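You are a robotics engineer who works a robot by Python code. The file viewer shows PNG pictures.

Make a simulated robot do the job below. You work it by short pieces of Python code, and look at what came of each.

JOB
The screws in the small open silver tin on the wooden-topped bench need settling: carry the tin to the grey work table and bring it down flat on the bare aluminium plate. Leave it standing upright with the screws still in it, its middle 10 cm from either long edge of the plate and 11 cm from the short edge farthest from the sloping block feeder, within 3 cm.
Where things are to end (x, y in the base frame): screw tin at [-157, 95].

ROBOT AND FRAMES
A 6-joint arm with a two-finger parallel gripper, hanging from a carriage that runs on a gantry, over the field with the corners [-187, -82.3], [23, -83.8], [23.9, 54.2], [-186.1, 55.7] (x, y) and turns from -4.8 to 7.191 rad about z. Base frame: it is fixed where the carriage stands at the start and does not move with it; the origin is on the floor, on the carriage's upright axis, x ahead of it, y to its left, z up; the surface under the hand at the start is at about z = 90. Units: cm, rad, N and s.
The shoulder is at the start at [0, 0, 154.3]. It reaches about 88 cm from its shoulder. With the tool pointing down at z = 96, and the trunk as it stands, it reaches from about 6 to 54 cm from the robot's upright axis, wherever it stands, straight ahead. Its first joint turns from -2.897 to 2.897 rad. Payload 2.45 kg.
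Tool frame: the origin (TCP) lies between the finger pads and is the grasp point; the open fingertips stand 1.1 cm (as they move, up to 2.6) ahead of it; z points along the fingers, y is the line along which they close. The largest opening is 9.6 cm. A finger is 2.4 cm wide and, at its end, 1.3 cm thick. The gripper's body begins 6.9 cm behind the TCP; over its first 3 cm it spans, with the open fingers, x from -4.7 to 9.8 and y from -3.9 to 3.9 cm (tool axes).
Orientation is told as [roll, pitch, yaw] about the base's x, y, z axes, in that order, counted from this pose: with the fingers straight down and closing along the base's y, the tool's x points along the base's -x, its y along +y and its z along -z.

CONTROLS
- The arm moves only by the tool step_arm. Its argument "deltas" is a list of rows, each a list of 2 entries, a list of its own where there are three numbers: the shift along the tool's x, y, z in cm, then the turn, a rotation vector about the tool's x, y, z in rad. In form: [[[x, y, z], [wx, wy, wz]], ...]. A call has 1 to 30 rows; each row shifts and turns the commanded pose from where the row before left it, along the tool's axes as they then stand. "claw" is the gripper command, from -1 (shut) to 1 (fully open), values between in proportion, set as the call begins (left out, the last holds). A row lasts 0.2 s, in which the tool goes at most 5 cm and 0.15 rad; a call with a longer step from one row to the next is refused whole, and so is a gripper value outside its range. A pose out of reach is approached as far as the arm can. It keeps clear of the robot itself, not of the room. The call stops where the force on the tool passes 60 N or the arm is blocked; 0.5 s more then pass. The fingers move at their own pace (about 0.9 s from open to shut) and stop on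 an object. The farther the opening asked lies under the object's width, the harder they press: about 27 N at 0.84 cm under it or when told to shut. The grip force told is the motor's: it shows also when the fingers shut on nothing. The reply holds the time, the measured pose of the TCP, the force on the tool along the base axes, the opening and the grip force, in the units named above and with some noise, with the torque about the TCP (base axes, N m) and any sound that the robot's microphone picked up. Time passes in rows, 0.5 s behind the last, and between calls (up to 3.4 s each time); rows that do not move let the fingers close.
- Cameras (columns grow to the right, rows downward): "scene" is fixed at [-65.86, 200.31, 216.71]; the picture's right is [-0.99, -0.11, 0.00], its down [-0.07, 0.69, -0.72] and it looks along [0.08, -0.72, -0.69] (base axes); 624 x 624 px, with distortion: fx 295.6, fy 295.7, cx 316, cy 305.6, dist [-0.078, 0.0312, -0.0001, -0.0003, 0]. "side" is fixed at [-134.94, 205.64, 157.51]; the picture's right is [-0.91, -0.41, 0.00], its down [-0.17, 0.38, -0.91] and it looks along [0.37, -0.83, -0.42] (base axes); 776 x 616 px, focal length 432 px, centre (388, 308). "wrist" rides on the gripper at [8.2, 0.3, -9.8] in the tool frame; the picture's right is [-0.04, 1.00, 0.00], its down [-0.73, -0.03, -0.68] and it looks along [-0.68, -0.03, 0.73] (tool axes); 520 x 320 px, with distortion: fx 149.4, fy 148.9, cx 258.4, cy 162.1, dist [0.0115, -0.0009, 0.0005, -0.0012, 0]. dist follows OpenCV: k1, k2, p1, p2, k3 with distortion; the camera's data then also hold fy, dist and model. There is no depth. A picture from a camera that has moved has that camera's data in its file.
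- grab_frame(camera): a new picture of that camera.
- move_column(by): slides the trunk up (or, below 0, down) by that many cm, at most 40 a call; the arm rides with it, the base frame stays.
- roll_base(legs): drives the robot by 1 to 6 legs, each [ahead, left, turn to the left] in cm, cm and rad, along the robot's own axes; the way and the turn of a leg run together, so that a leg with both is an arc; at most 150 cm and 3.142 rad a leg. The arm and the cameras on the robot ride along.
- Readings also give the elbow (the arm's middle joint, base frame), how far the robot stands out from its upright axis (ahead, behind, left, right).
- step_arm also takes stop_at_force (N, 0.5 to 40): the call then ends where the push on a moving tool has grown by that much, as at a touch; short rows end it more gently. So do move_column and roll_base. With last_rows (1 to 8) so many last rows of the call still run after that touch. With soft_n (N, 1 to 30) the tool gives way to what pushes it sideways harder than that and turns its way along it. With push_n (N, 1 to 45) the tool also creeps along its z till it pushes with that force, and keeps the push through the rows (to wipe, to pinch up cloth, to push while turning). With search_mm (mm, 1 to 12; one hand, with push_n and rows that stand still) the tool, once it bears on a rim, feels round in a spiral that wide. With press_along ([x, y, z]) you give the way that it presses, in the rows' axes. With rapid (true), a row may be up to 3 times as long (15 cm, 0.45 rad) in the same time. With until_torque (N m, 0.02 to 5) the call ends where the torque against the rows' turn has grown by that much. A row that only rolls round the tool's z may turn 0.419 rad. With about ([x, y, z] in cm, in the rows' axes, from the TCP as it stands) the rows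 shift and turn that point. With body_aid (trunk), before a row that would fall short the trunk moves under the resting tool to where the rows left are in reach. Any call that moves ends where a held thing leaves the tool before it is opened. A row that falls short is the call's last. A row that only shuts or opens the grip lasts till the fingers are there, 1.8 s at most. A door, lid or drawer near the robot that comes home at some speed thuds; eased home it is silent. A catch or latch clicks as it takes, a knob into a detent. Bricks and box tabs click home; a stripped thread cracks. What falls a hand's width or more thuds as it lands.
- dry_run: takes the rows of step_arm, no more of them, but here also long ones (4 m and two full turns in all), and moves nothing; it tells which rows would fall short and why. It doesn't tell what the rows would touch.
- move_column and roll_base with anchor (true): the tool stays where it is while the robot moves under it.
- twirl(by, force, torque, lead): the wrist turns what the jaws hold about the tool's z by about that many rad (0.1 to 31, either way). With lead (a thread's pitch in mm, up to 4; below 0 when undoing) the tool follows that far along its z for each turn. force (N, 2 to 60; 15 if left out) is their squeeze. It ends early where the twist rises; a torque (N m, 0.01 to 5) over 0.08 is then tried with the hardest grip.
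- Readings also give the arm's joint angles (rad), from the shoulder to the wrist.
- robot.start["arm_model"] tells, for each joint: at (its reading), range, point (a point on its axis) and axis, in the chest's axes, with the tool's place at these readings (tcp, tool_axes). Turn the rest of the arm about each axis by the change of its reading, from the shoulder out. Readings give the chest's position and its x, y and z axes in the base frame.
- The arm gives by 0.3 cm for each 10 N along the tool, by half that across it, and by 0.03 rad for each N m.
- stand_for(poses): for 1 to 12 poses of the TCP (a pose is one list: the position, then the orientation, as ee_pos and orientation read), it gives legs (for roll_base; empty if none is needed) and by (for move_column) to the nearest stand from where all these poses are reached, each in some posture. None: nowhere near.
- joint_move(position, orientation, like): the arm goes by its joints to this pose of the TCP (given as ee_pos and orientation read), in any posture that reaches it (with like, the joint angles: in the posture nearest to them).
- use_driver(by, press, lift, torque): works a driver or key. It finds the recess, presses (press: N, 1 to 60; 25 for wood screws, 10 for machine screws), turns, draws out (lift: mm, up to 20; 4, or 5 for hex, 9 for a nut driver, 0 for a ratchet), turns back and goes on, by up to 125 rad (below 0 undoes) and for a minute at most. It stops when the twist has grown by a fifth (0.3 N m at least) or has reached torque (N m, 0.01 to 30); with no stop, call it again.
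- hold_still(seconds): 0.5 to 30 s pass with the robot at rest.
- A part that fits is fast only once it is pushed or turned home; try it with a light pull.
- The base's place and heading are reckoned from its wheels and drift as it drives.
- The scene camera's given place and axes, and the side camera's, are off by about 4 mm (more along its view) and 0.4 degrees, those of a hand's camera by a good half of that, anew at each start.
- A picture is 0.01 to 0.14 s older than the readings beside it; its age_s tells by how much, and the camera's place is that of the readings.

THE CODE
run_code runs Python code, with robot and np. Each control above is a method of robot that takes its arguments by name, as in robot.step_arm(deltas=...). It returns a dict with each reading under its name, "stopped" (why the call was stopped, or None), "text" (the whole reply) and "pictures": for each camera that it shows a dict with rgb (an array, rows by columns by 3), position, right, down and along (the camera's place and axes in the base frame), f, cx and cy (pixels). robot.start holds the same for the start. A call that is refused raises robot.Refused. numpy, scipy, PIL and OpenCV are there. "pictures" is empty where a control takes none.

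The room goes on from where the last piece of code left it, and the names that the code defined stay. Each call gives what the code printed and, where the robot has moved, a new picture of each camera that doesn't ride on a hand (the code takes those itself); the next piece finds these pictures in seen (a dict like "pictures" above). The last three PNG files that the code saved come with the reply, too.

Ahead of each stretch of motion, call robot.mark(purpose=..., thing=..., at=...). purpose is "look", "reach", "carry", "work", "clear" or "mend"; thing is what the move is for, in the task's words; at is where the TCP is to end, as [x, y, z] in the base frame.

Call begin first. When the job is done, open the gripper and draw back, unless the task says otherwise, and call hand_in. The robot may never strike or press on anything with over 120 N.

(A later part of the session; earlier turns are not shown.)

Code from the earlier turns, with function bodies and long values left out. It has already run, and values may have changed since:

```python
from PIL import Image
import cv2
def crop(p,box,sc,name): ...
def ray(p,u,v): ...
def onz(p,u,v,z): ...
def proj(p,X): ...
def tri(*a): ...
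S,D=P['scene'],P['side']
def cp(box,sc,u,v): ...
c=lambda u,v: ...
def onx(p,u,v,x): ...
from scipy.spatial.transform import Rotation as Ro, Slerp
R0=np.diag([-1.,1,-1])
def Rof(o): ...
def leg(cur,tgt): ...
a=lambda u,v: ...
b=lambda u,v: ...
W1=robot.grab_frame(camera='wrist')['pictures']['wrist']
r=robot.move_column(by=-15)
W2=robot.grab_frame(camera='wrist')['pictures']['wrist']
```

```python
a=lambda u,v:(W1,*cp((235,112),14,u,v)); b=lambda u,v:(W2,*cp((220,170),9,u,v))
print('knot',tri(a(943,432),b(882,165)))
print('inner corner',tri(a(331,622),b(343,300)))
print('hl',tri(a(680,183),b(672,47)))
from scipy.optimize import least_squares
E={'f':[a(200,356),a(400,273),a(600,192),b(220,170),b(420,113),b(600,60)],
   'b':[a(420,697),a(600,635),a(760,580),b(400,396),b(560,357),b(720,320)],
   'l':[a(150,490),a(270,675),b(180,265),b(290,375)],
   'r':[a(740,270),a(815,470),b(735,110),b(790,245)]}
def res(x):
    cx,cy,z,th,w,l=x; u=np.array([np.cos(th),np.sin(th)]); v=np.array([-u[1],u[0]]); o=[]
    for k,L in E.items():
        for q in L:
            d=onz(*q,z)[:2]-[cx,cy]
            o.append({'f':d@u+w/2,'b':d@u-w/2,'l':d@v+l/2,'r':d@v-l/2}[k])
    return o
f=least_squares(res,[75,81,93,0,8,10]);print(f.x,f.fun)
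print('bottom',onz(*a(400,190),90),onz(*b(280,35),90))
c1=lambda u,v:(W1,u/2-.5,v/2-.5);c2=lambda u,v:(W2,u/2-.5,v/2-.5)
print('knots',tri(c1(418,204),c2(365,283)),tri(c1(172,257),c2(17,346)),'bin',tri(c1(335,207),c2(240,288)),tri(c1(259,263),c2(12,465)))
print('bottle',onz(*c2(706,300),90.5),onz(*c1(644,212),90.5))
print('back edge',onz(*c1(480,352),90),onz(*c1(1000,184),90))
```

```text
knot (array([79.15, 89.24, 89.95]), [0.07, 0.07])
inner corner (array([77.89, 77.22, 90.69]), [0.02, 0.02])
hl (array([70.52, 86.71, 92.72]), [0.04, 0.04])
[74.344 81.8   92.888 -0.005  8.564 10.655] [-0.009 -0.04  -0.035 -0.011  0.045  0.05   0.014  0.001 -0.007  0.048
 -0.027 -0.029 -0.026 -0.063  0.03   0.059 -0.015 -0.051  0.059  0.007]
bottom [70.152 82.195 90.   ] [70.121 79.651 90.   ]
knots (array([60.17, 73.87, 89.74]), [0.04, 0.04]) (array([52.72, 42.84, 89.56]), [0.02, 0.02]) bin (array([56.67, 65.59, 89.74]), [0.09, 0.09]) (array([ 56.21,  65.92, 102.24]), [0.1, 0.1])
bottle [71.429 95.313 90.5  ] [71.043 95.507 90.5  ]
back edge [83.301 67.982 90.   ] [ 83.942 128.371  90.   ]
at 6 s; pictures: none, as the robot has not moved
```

```python
def rows_from(p0,Ra,poses):
    out=[];p=np.array(p0,float);R=Ra
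    for q,Q in poses:
        out.append([(R.T@(np.array(q)-p)).tolist(),Ro.from_matrix(R.T@Q).as_rotvec().tolist()]);p=np.array(q);R=Q
    return out
def path(r,pts,o,n,ease=.25):
    p0=np.array(r['ee_pos']);Ra=Rof(r['orientation']);sl=Slerp([0,1],Ro.from_matrix([Ra,Rof(o)]))
    t=(np.arange(n)+.5)/n; v=np.minimum(1,np.minimum(t,1-t)/ease); s_=np.clip(np.cumsum(v)/v.sum(),0,1)
    def bez(t):
        C=np.array([p0,*pts],float)
        while len(C)>1: C=C[:-1]*(1-t)+C[1:]*t
        return C[0]
    return rows_from(p0,Ra,[(bez(t),sl(t).as_matrix()) for t in s_])
rows=path(r,[[68,81.8,98],[74.35,81.8,95.8]],[0,0,1.566],17,.15)
print(max(np.linalg.norm(x[1]) for x in rows))
d=robot.dry_run(deltas=rows+[[[0,0,3.8],[0,0,0]]]);print(d)
```

```text
0.13572470774774179
{'stopped': None, 'text': 'every row is in reach', 'every row is in reach': '', 'pictures': {}}
at 6 s; pictures: scene, side
```

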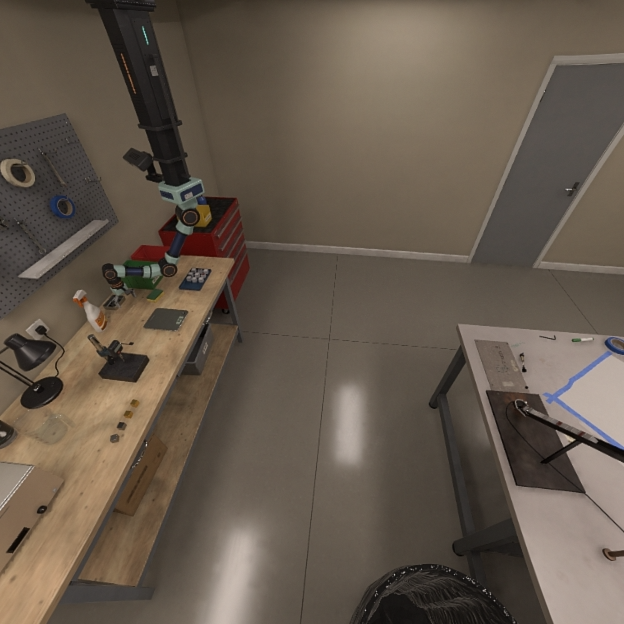

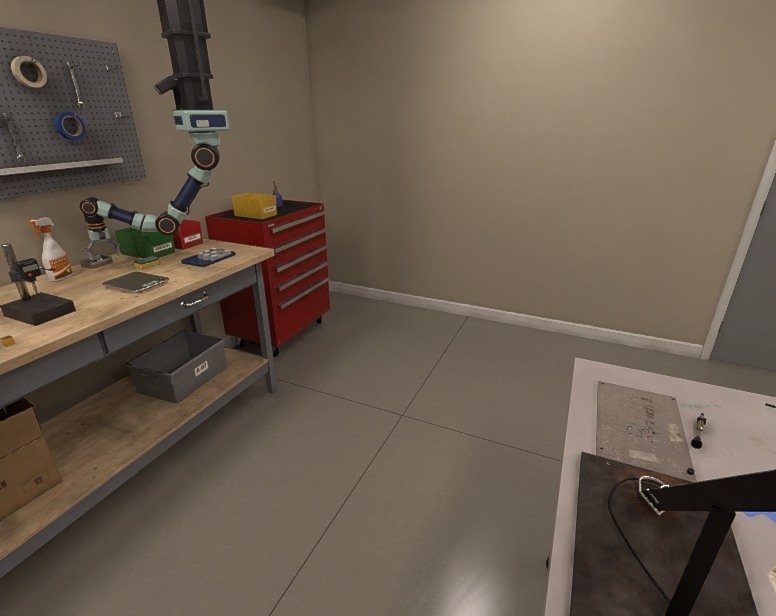

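```python
robot.mark(purpose='reach',thing='screw tin',at=[74.35,81.8,92.0])
r=robot.step_arm(deltas=rows,claw=1); print(r['text'])
W3=robot.grab_frame(camera='wrist')['pictures']['wrist']; crop(W3,(0,0,520,320),2,'w.png'); crop(W3,(180,60,340,190),7,'a.png')
```

```text
time_s: 9.6
ee_pos: [74.41, 81.76, 95.7]
orientation: [-0.004, 0.002, 1.567]
ft_force: [-0.7, 0.4, 0.0]
wrist_torque: [0.0, -0.01, 0.0]
grip_width: 9.61
finger_force: 0.0
joint angles: [-0.916, 0.815, 0.0, 0.883, -0.003, -1.696, -1.056]
elbow: [47.41, 66.79, 117.52]
joints allow a turn about the tool's z of: [4.014, -1.92]
trunk travel left (down, up): [-34.6, 25.6]
robot x, y, heading: [22.88, 52.92, -0.407]
stands out: [42.5, 9.7, 52.0, 9.8]
chest position: [22.97, 52.87, 139.24]
chest axes: [[0.9191, -0.394, 0.0], [0.394, 0.9191, 0.0], [0.0, 0.0, 1.0]]
at 10 s; pictures: scene, side, w.png, a.png
```

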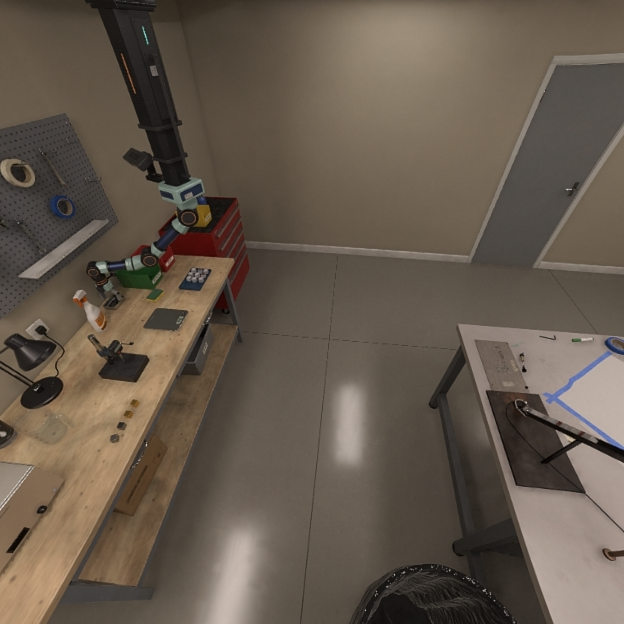

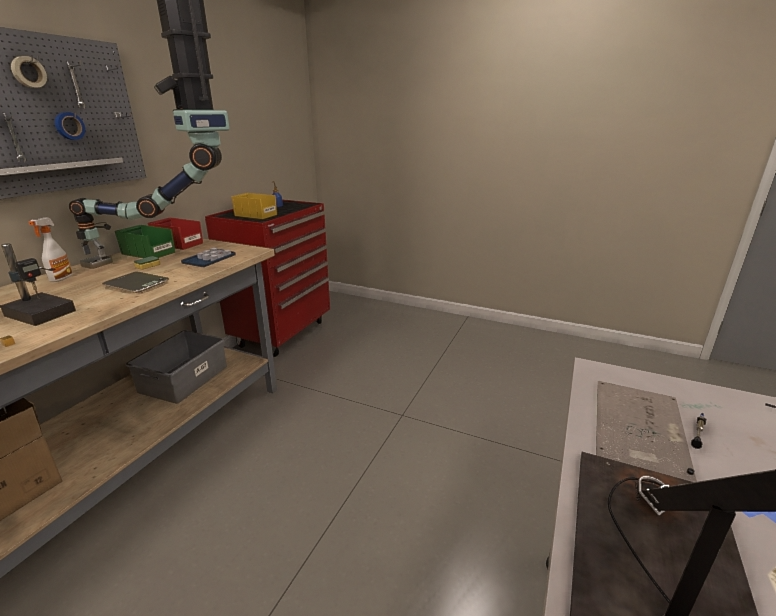

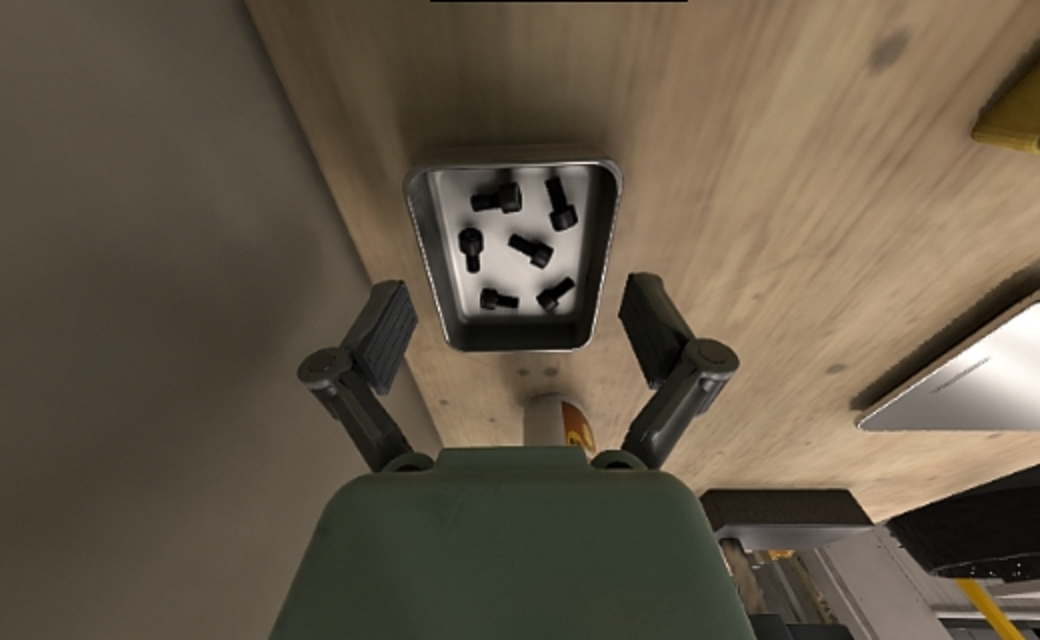

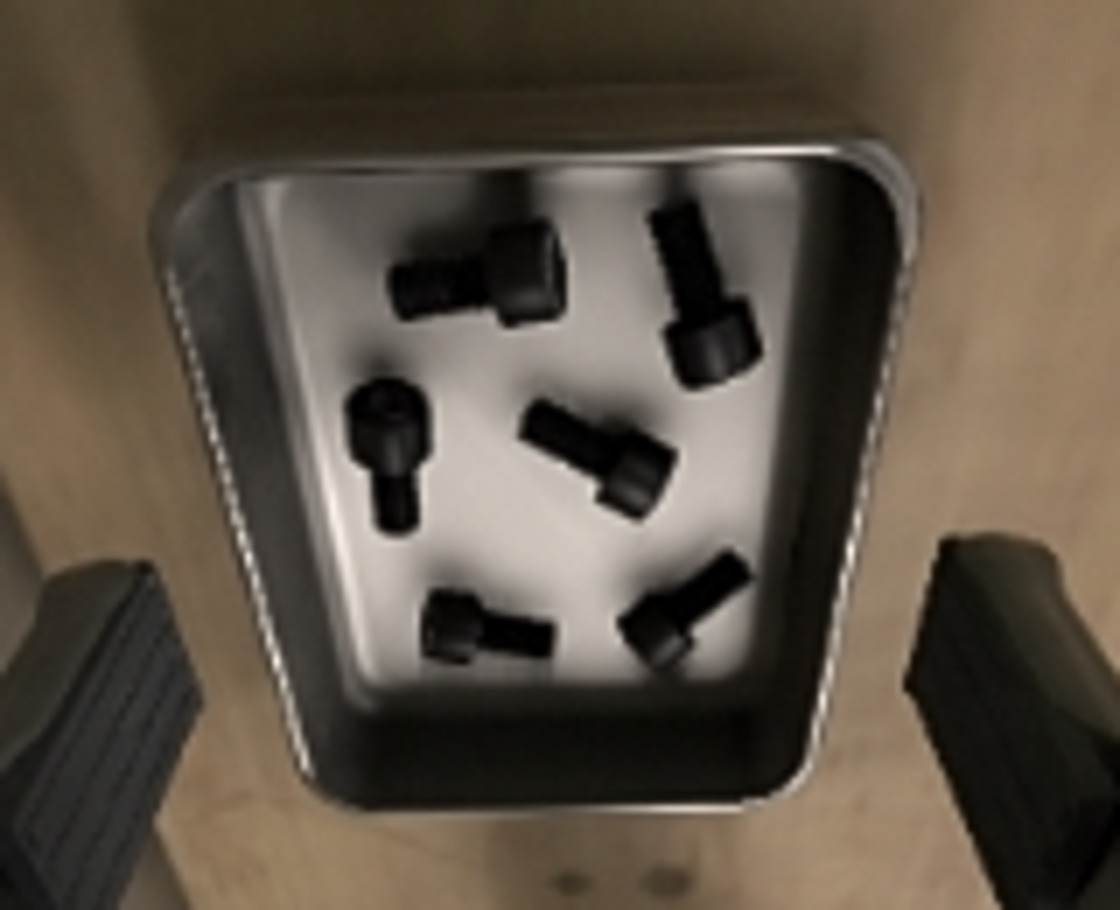

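```python
c=lambda u,v:(W3,*cp((180,60),7,u,v))
for n,q in [('L',(168,285)),('L',(296,755)),('R',(912,280)),('R',(822,750)),('N',(400,163)),('N',(750,147)),('F',(420,815)),('F',(700,812))]: print(n,onz(*c(*q),92.85))
for q in [(152,565),(204,695),(943,541),(904,685)]: print(onz(*c(*q),95.7-1.0))
print(tri(c(570,881),a(943,432),b(882,165)))
```

```text
L [78.87  77.965 92.85 ]
L [79.014 85.871 92.85 ]
R [70.024 78.276 92.85 ]
R [70.064 86.121 92.85 ]
N [75.918 76.755 92.85 ]
N [72.066 76.758 92.85 ]
F [77.099 87.481 92.85 ]
F [72.052 87.608 92.85 ]
[79.376 80.693 94.7  ]
[79.315 82.856 94.7  ]
[69.643 80.746 94.7  ]
[69.69  83.071 94.7  ]
(array([74.98, 89.11, 93.49]), [0.6, 1.1, 0.56])
at 10 s; pictures: none, as the robot has not moved
```

```python
robot.mark(purpose='reach',thing='screw tin',at=[74.4,82.0,91.9])
r=robot.step_arm(deltas=path(r,[[74.4,82.0,91.9]],[-0.002,0.001,1.562],6),stop_at_force=6); print(r['text'])
if not r['stopped']:
    r=robot.step_arm(deltas=[[[0,0,0],[0,0,0]]],claw=0.58); print(r['text'])
W4=robot.grab_frame(camera='wrist')['pictures']['wrist']; crop(W4,(0,0,520,320),2,'w.png')
```

```text
time_s: 11.6
ee_pos: [74.35, 81.78, 91.98]
orientation: [-0.003, 0.002, 1.567]
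ft_force: [-0.2, 0.3, -0.7]
wrist_torque: [0.0, 0.0, 0.01]
grip_width: 9.61
finger_force: 0.1
joint angles: [-0.922, 0.831, 0.0, 0.728, -0.003, -1.56, -1.051]
elbow: [48.01, 67.1, 118.22]
joints allow a turn about the tool's z of: [4.014, -1.92]
trunk travel left (down, up): [-34.6, 25.6]
robot x, y, heading: [22.88, 52.93, -0.407]
stands out: [42.4, 9.7, 52.2, 9.7]
chest position: [22.97, 52.87, 139.24]
chest axes: [[0.9191, -0.394, 0.0], [0.394, 0.9191, 0.0], [0.0, 0.0, 1.0]]
time_s: 12.1
ee_pos: [74.37, 81.78, 92.01]
orientation: [-0.003, 0.003, 1.558]
ft_force: [-0.5, 0.2, 0.8]
mean force: [0.42, -0.14, 0.29]
wrist_torque: [-0.04, -0.02, -0.02]
grip_width: 9.03
finger_force: 26.4
joint angles: [-0.92, 0.831, 0.0, 0.73, -0.003, -1.56, -1.044]
elbow: [48.01, 67.1, 118.22]
joints allow a turn about the tool's z of: [4.014, -1.92]
trunk travel left (down, up): [-34.6, 25.6]
robot x, y, heading: [22.88, 52.92, -0.407]
stands out: [42.1, 9.6, 52.2, 9.7]
chest position: [22.98, 52.87, 139.24]
chest axes: [[0.9191, -0.394, 0.0001], [0.394, 0.9191, 0.0], [-0.0001, 0.0, 1.0]]
at 12 s; pictures: scene, side, w.png
```

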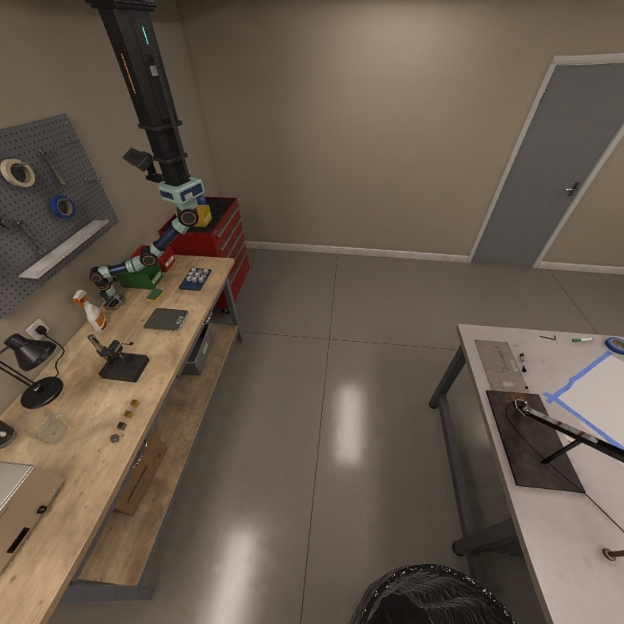

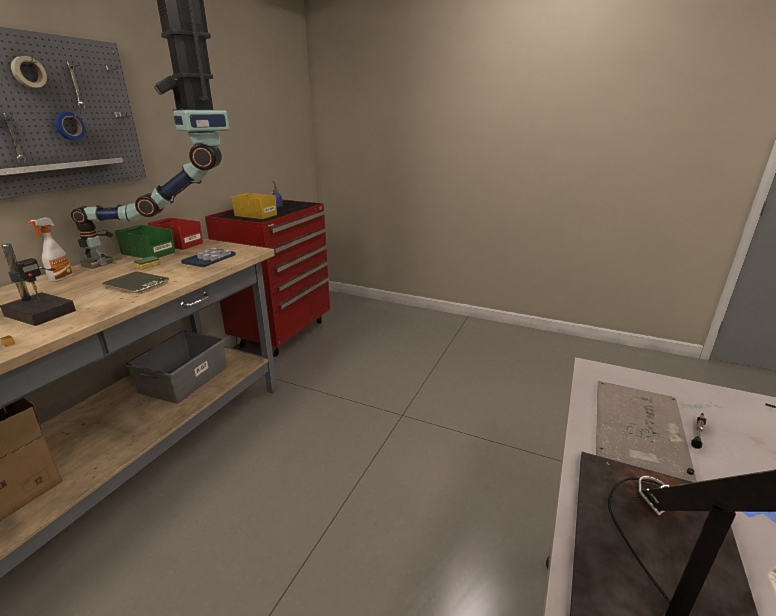

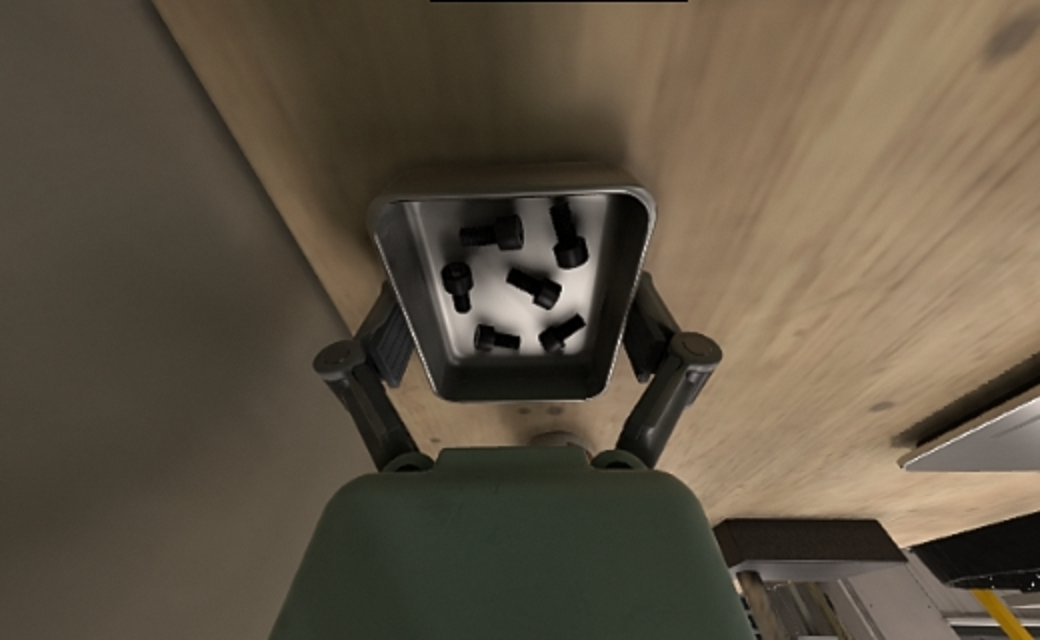

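```python
G=r
robot.mark(purpose='carry',thing='screw tin',at=[-157,95,86.8])
rows=path(r,[[74.4,81.8,98.5],[63,81,98.3],[58,91.4,97.8]],[-0.003,0.003,1.56],11)
d=robot.dry_run(deltas=rows);print(d['text'])
if 'every row' in d['text']:
    r=robot.step_arm(deltas=rows); print(r['text'])
W5=robot.grab_frame(camera='wrist')['pictures']['wrist']; crop(W5,(0,0,520,320),2,'w.png')
```

```text
every row is in reach
time_s: 14.0
ee_pos: [62.4, 85.77, 97.83]
orientation: [-0.004, 0.002, 1.566]
ft_force: [-0.5, -0.3, -0.1]
wrist_torque: [0.01, -0.03, -0.02]
grip_width: 7.6
finger_force: 0.0
joint angles: [-1.101, 0.564, 0.0, 1.419, -0.003, -1.981, -0.871]
elbow: [39.67, 66.6, 111.18]
joints allow a turn about the tool's z of: [3.84, -2.094]
trunk travel left (down, up): [-34.6, 25.6]
robot x, y, heading: [22.88, 52.93, -0.407]
stands out: [33.0, 9.4, 50.9, 9.5]
chest position: [22.97, 52.89, 139.24]
chest axes: [[0.9191, -0.394, -0.0001], [0.394, 0.9191, 0.0001], [0.0, -0.0001, 1.0]]
stopped in row 8: the held thing left the tool; the commanded pose is now the measured one
at 14 s; pictures: scene, side, w.png
```

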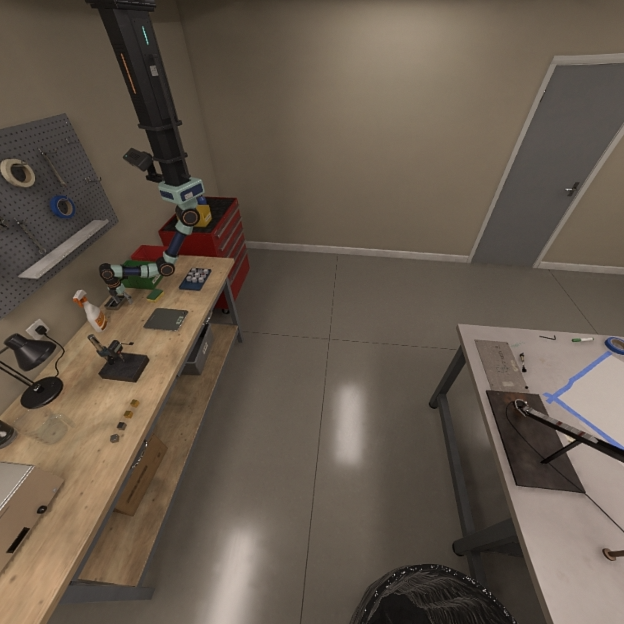

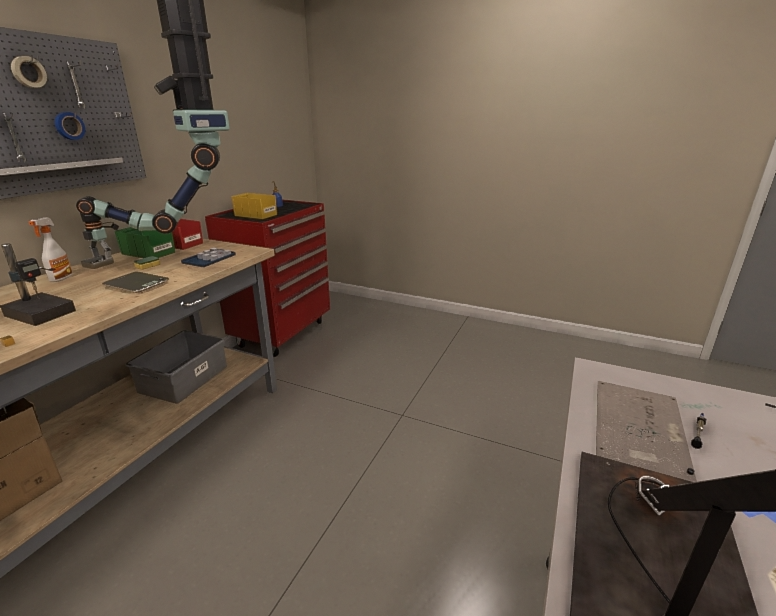

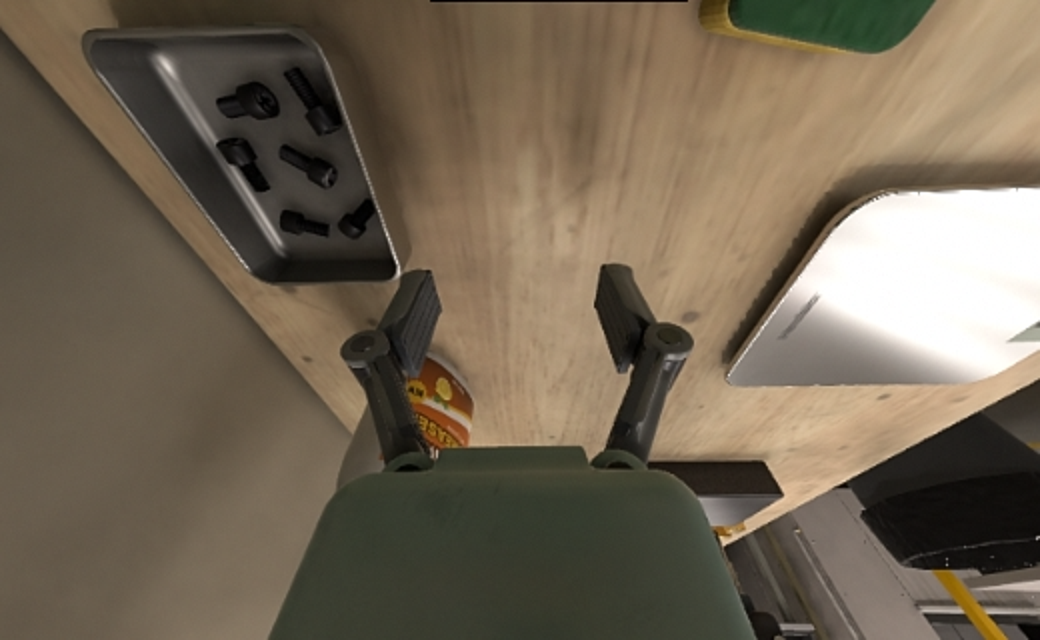

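```python
crop(W4,(145,70,375,245),5,'a.png'); crop(W5,(30,0,230,160),6,'b.png')
c=lambda u,v:(W5,u/2-.5,v/2-.5)
for n,q in [('L',(100,79)),('L',(240,262)),('R',(328,68)),('R',(393,252)),('N',(130,28)),('N',(270,27)),('F',(290,282)),('F',(370,281))]: print(n,onz(*c(*q),92.85))
c4=lambda u,v:(W4,u/2-.5,v/2-.5)
for n,q in [('L',(376,240)),('L',(430,380)),('R',(652,228)),('R',(611,380)),('N',(430,197)),('N',(590,189)),('F',(470,401)),('F',(570,400))]: print(n,onz(*c4(*q),92.85))
crop(seen['side'],(60,190,140,280),10,'c.png')
```

```text
L [77.914 77.856 92.85 ]
L [78.068 85.706 92.85 ]
R [69.249 77.857 92.85 ]
R [69.387 85.45  92.85 ]
N [75.535 76.586 92.85 ]
N [70.723 76.733 92.85 ]
F [76.073 87.136 92.85 ]
F [71.366 87.268 92.85 ]
L [78.671 77.943 92.85 ]
L [78.798 85.25  92.85 ]
R [70.02  77.983 92.85 ]
R [70.061 85.694 92.85 ]
N [76.626 76.709 92.85 ]
N [72.058 76.72  92.85 ]
F [77.158 87.145 92.85 ]
F [71.927 87.318 92.85 ]
at 14 s; pictures: a.png, b.png, c.png
```

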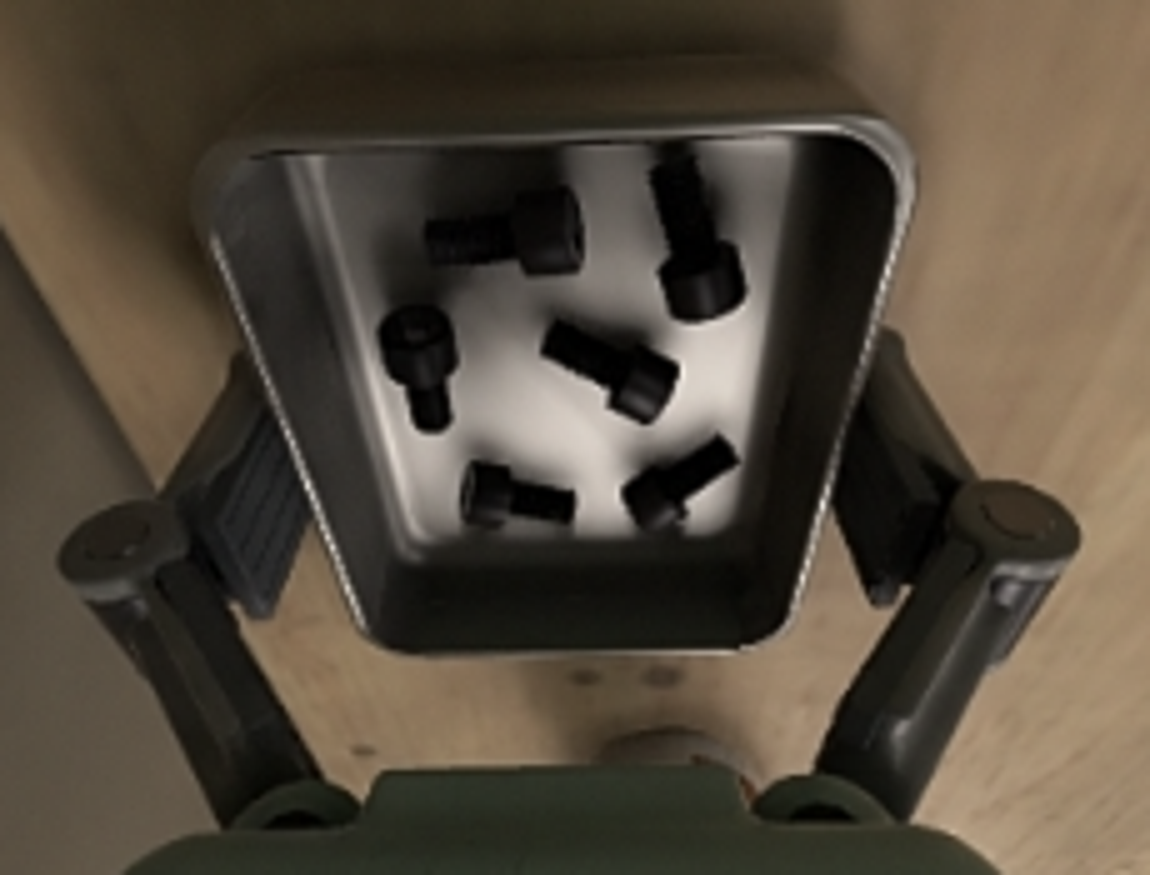

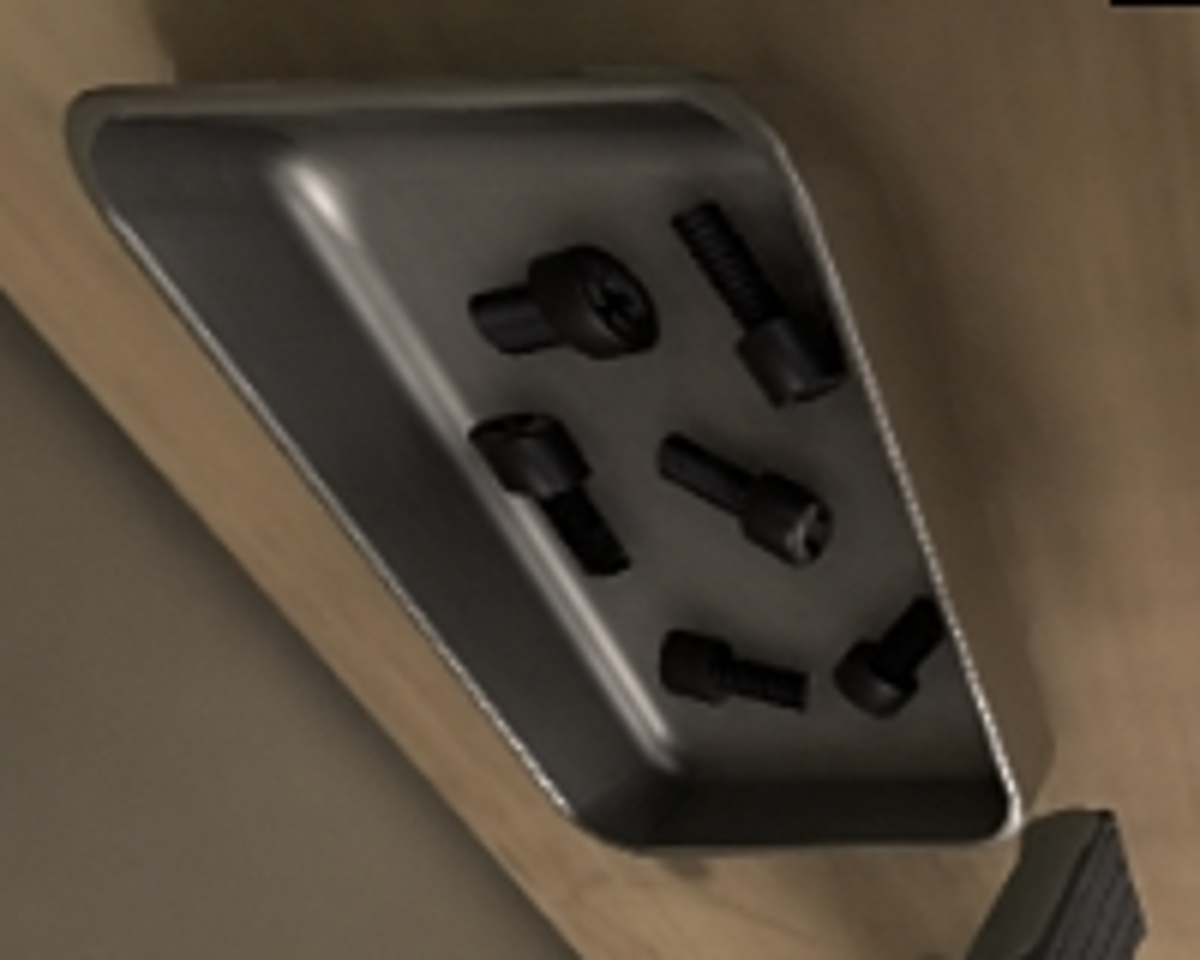

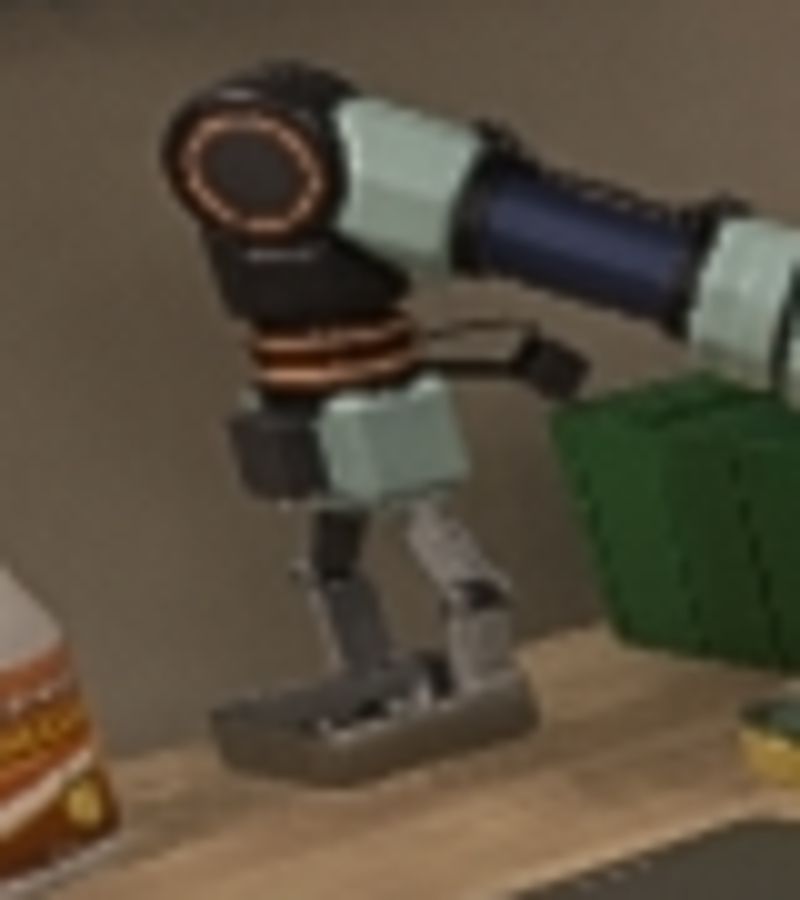

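```python
def ortho(p,x0,x1,y0,y1,z,ppc):
    xs=np.arange(x0,x1,1/ppc);ys=np.arange(y1,y0,-1/ppc);X,Y=np.meshgrid(xs,ys)
    uv=proj(p,np.stack([X.ravel(),Y.ravel(),np.full(X.size,z)],1)).reshape(*X.shape,2).astype(np.float32)
    return cv2.remap(np.asarray(p['rgb']).astype(np.uint8),uv[...,0],uv[...,1],cv2.INTER_CUBIC)
g=lambda im:(255*(im/255.)**.65).astype(np.uint8)
top=np.hstack([ortho(p,66,82,74,90,90.7,25) for p in (W3,W4,W5)])
bot=np.hstack([ortho(p,66,82,74,90,92.85,25) for p in (W3,W4,W5)])
Image.fromarray(g(np.vstack([top,bot]))).save('a.png')
print(r.keys())
```

```text
dict_keys(['stopped', 'text', 'time_s', 'ee_pos', 'orientation', 'ft_force', 'wrist_torque', 'grip_width', 'finger_force', 'joint angles', 'elbow', "joints allow a turn about the tool's z of", 'trunk travel left (down, up)', 'robot x, y, heading', 'stands out', 'chest position', 'chest axes', 'stopped in row 8', 'pictures'])
at 14 s; pictures: a.png
```

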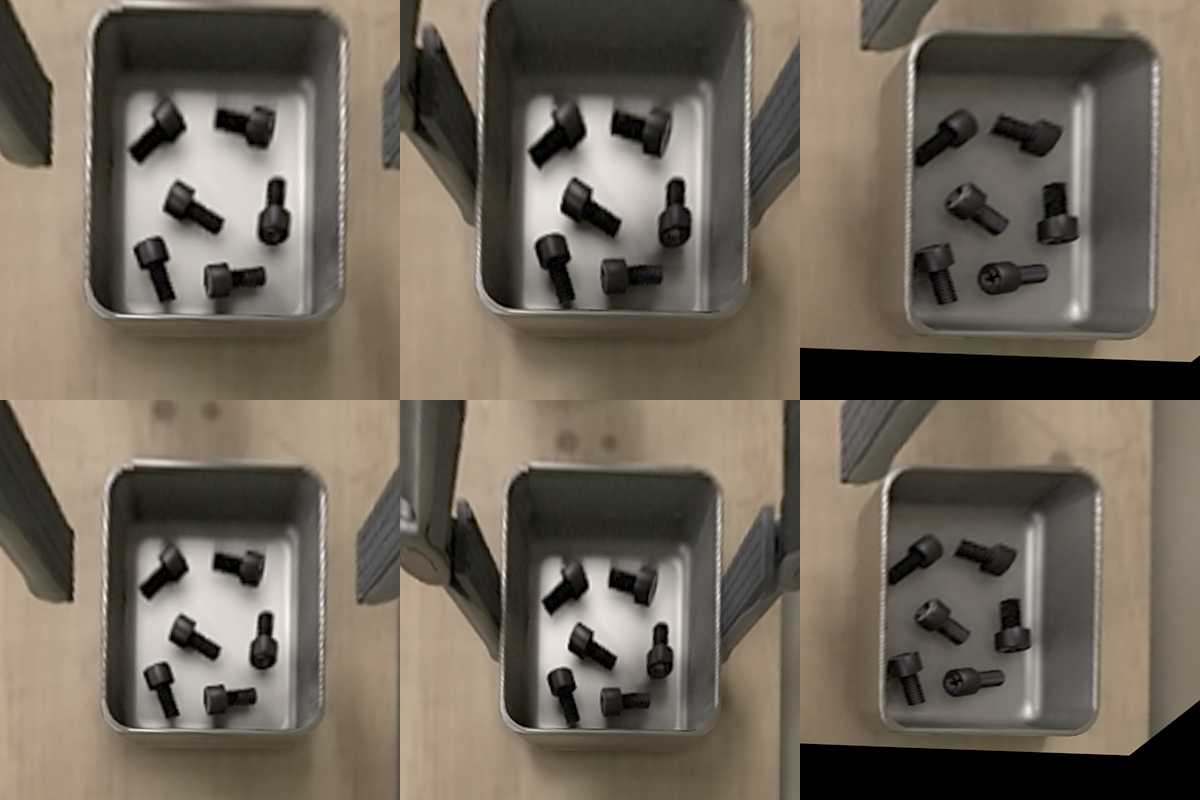

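```python
robot.mark(purpose='mend',thing='screw tin',at=[73.7,81.95,91.65])
r=robot.step_arm(deltas=path(r,[[70,82.5,97.5],[73.7,81.95,95.0]],[0,0,1.55],7),claw=1); print(r['text'])
W6=robot.grab_frame(camera='wrist')['pictures']['wrist']; crop(W6,(180,60,340,190),7,'b.png')
Image.fromarray(g(np.hstack([ortho(p,68,80,75,89,92.85,50) for p in (W3,W6)]))).save('a.png')
```

```text
time_s: 15.9
ee_pos: [73.78, 82.07, 95.17]
orientation: [0.002, 0.003, 1.55]
ft_force: [-0.8, -0.8, 0.2]
wrist_torque: [0.0, 0.0, -0.01]
grip_width: 9.61
finger_force: 0.2
joint angles: [-0.927, 0.801, 0.0, 0.894, -0.002, -1.698, -1.028]
elbow: [47.31, 66.86, 117.01]
joints allow a turn about the tool's z of: [4.014, -1.92]
trunk travel left (down, up): [-34.6, 25.6]
robot x, y, heading: [22.88, 52.92, -0.407]
stands out: [41.8, 9.6, 52.1, 9.8]
chest position: [22.97, 52.87, 139.24]
chest axes: [[0.9191, -0.394, 0.0], [0.394, 0.9191, 0.0], [0.0, 0.0, 1.0]]
at 16 s; pictures: scene, side, b.png, a.png
```

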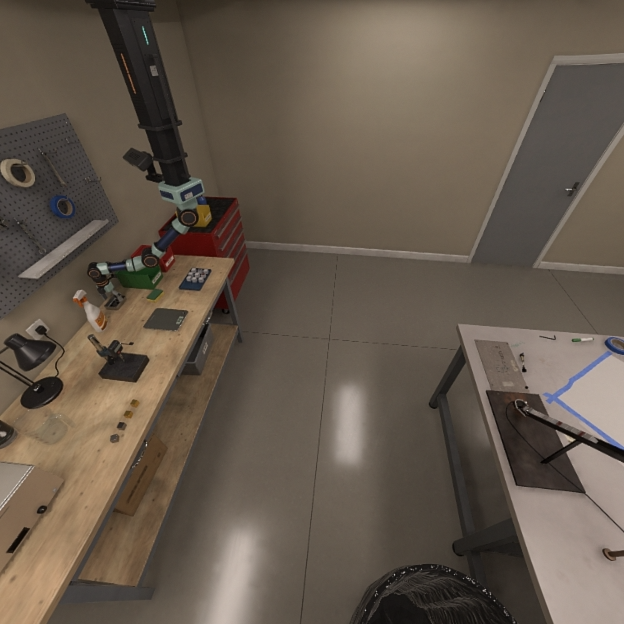

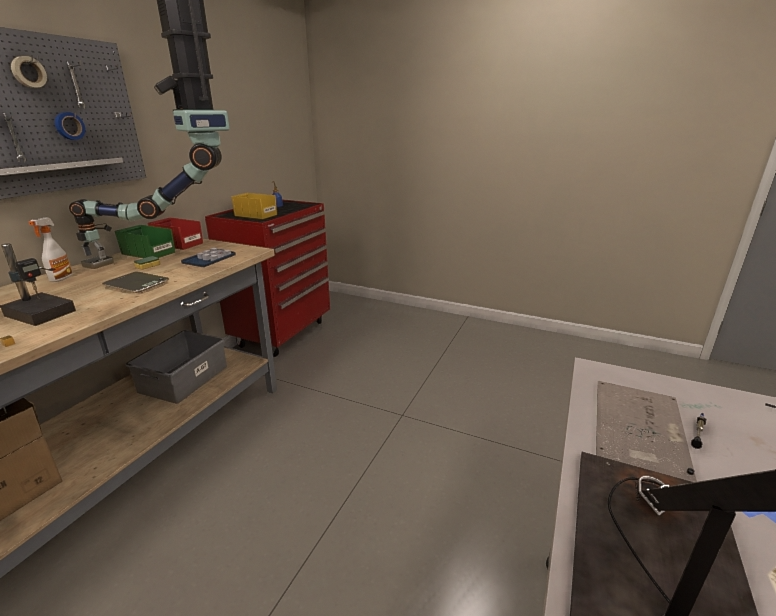

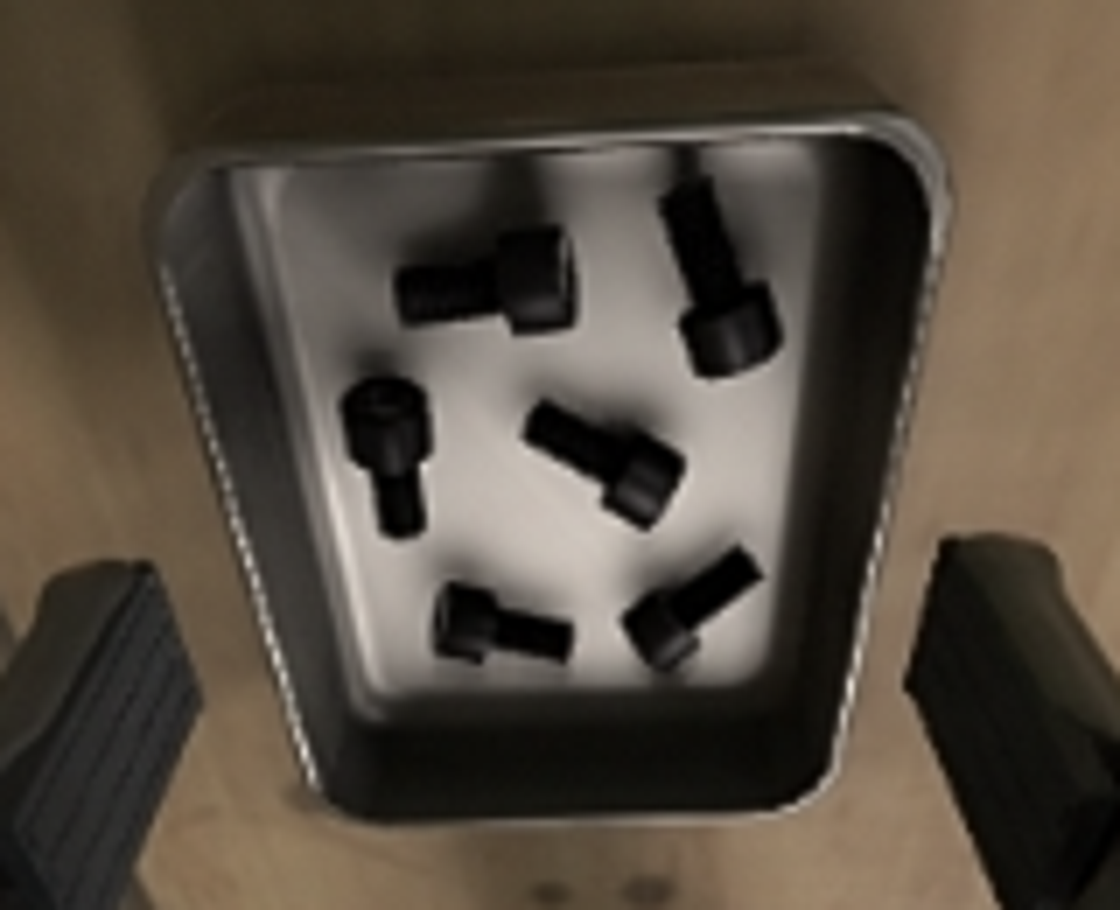

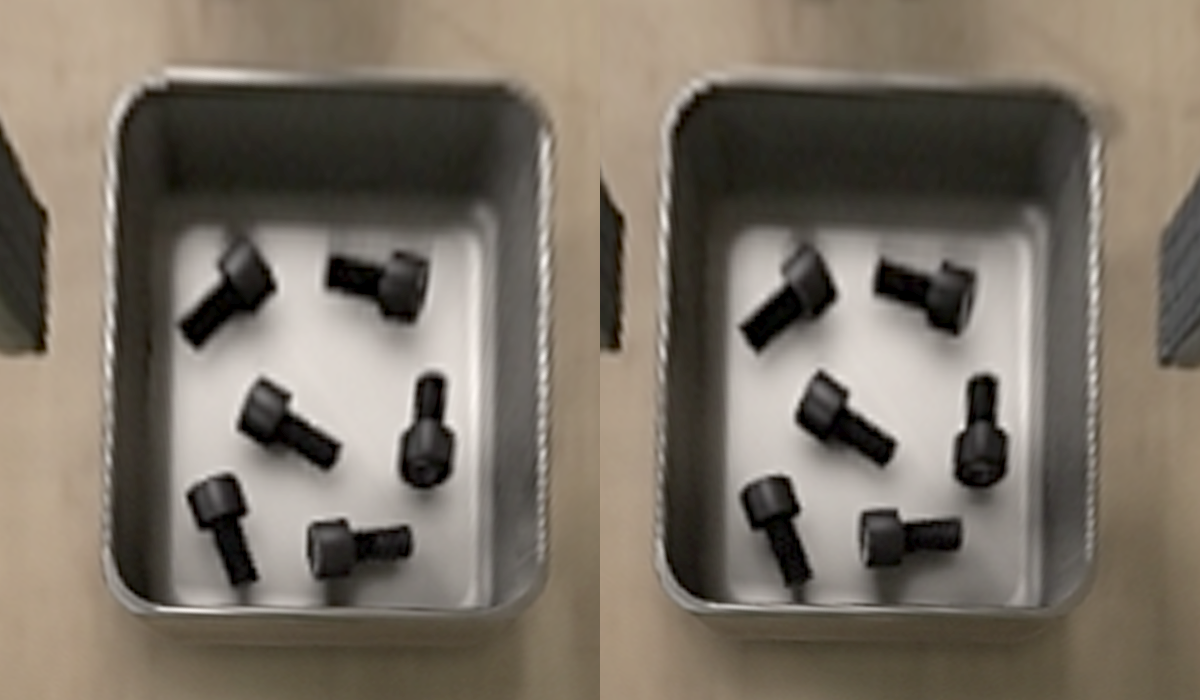

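```python
cmd={'ee_pos':[73.7,81.95,95.0],'orientation':[0,0,1.55]}
r=robot.step_arm(deltas=path(cmd,[[73.45,81.9,94.3],[73.48,81.9,91.6]],[0,0,1.557],6),stop_at_force=6); print(r['text'])
Z=[[0,0,0],[0,0,0]]
if not r['stopped']:
    r=robot.step_arm(deltas=[Z,Z,Z],claw=-1); print(r['text']); G=r
    W7=robot.grab_frame(camera='wrist')['pictures']['wrist']; crop(W7,(145,70,375,245),5,'a.png')
    r=robot.step_arm(deltas=[[[0,0,-d],[0,0,0]] for d in (.2,.4,.4,.2)]+[Z,Z]); print(r['text'])
    W8=robot.grab_frame(camera='wrist')['pictures']['wrist']; crop(W8,(145,70,375,245),5,'b.png')
```

```text
time_s: 17.9
ee_pos: [73.54, 81.93, 91.7]
orientation: [0.002, 0.003, 1.558]
ft_force: [-0.4, 0.0, 1.2]
wrist_torque: [-0.02, 0.01, 0.0]
grip_width: 9.61
finger_force: 0.0
joint angles: [-0.927, 0.798, 0.0, 0.787, -0.002, -1.588, -1.037]
elbow: [47.36, 66.94, 117.14]
joints allow a turn about the tool's z of: [4.014, -1.92]
trunk travel left (down, up): [-34.6, 25.6]
robot x, y, heading: [22.88, 52.93, -0.407]
stands out: [41.7, 9.6, 51.9, 9.8]
chest position: [22.98, 52.88, 139.24]
chest axes: [[0.9191, -0.394, 0.0], [0.394, 0.9191, 0.0], [0.0, 0.0, 1.0]]
time_s: 18.9
ee_pos: [73.54, 81.93, 91.71]
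orientation: [0.002, 0.003, 1.558]
ft_force: [0.7, 0.0, 1.5]
mean force: [0.2, 0.16, 0.56]
wrist_torque: [-0.02, 0.01, 0.01]
grip_width: 9.01
finger_force: 26.9
joint angles: [-0.927, 0.798, 0.0, 0.787, -0.002, -1.588, -1.037]
elbow: [47.36, 66.94, 117.14]
joints allow a turn about the tool's z of: [4.014, -1.92]
trunk travel left (down, up): [-34.6, 25.6]
robot x, y, heading: [22.88, 52.93, -0.407]
stands out: [41.4, 9.6, 51.9, 9.8]
chest position: [22.97, 52.88, 139.24]
chest axes: [[0.9191, -0.394, 0.0], [0.394, 0.9191, 0.0], [0.0, 0.0, 1.0]]
time_s: 20.2
ee_pos: [73.47, 81.81, 92.93]
orientation: [0.002, 0.003, 1.558]
ft_force: [-0.3, -0.3, -0.9]
mean force: [0.28, 0.31, -1.2]
wrist_torque: [0.02, -0.03, 0.03]
grip_width: 9.01
finger_force: 26.2
joint angles: [-0.927, 0.791, 0.0, 0.84, -0.002, -1.634, -1.037]
elbow: [47.02, 66.6, 116.97]
joints allow a turn about the tool's z of: [4.014, -1.92]
trunk travel left (down, up): [-34.6, 25.6]
robot x, y, heading: [22.88, 52.93, -0.407]
stands out: [41.3, 9.6, 51.9, 9.8]
chest position: [22.97, 52.87, 139.24]
chest axes: [[0.9191, -0.394, -0.0001], [0.394, 0.9191, -0.0001], [0.0001, 0.0, 1.0]]
at 20 s; pictures: scene, side, a.png, b.png
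```

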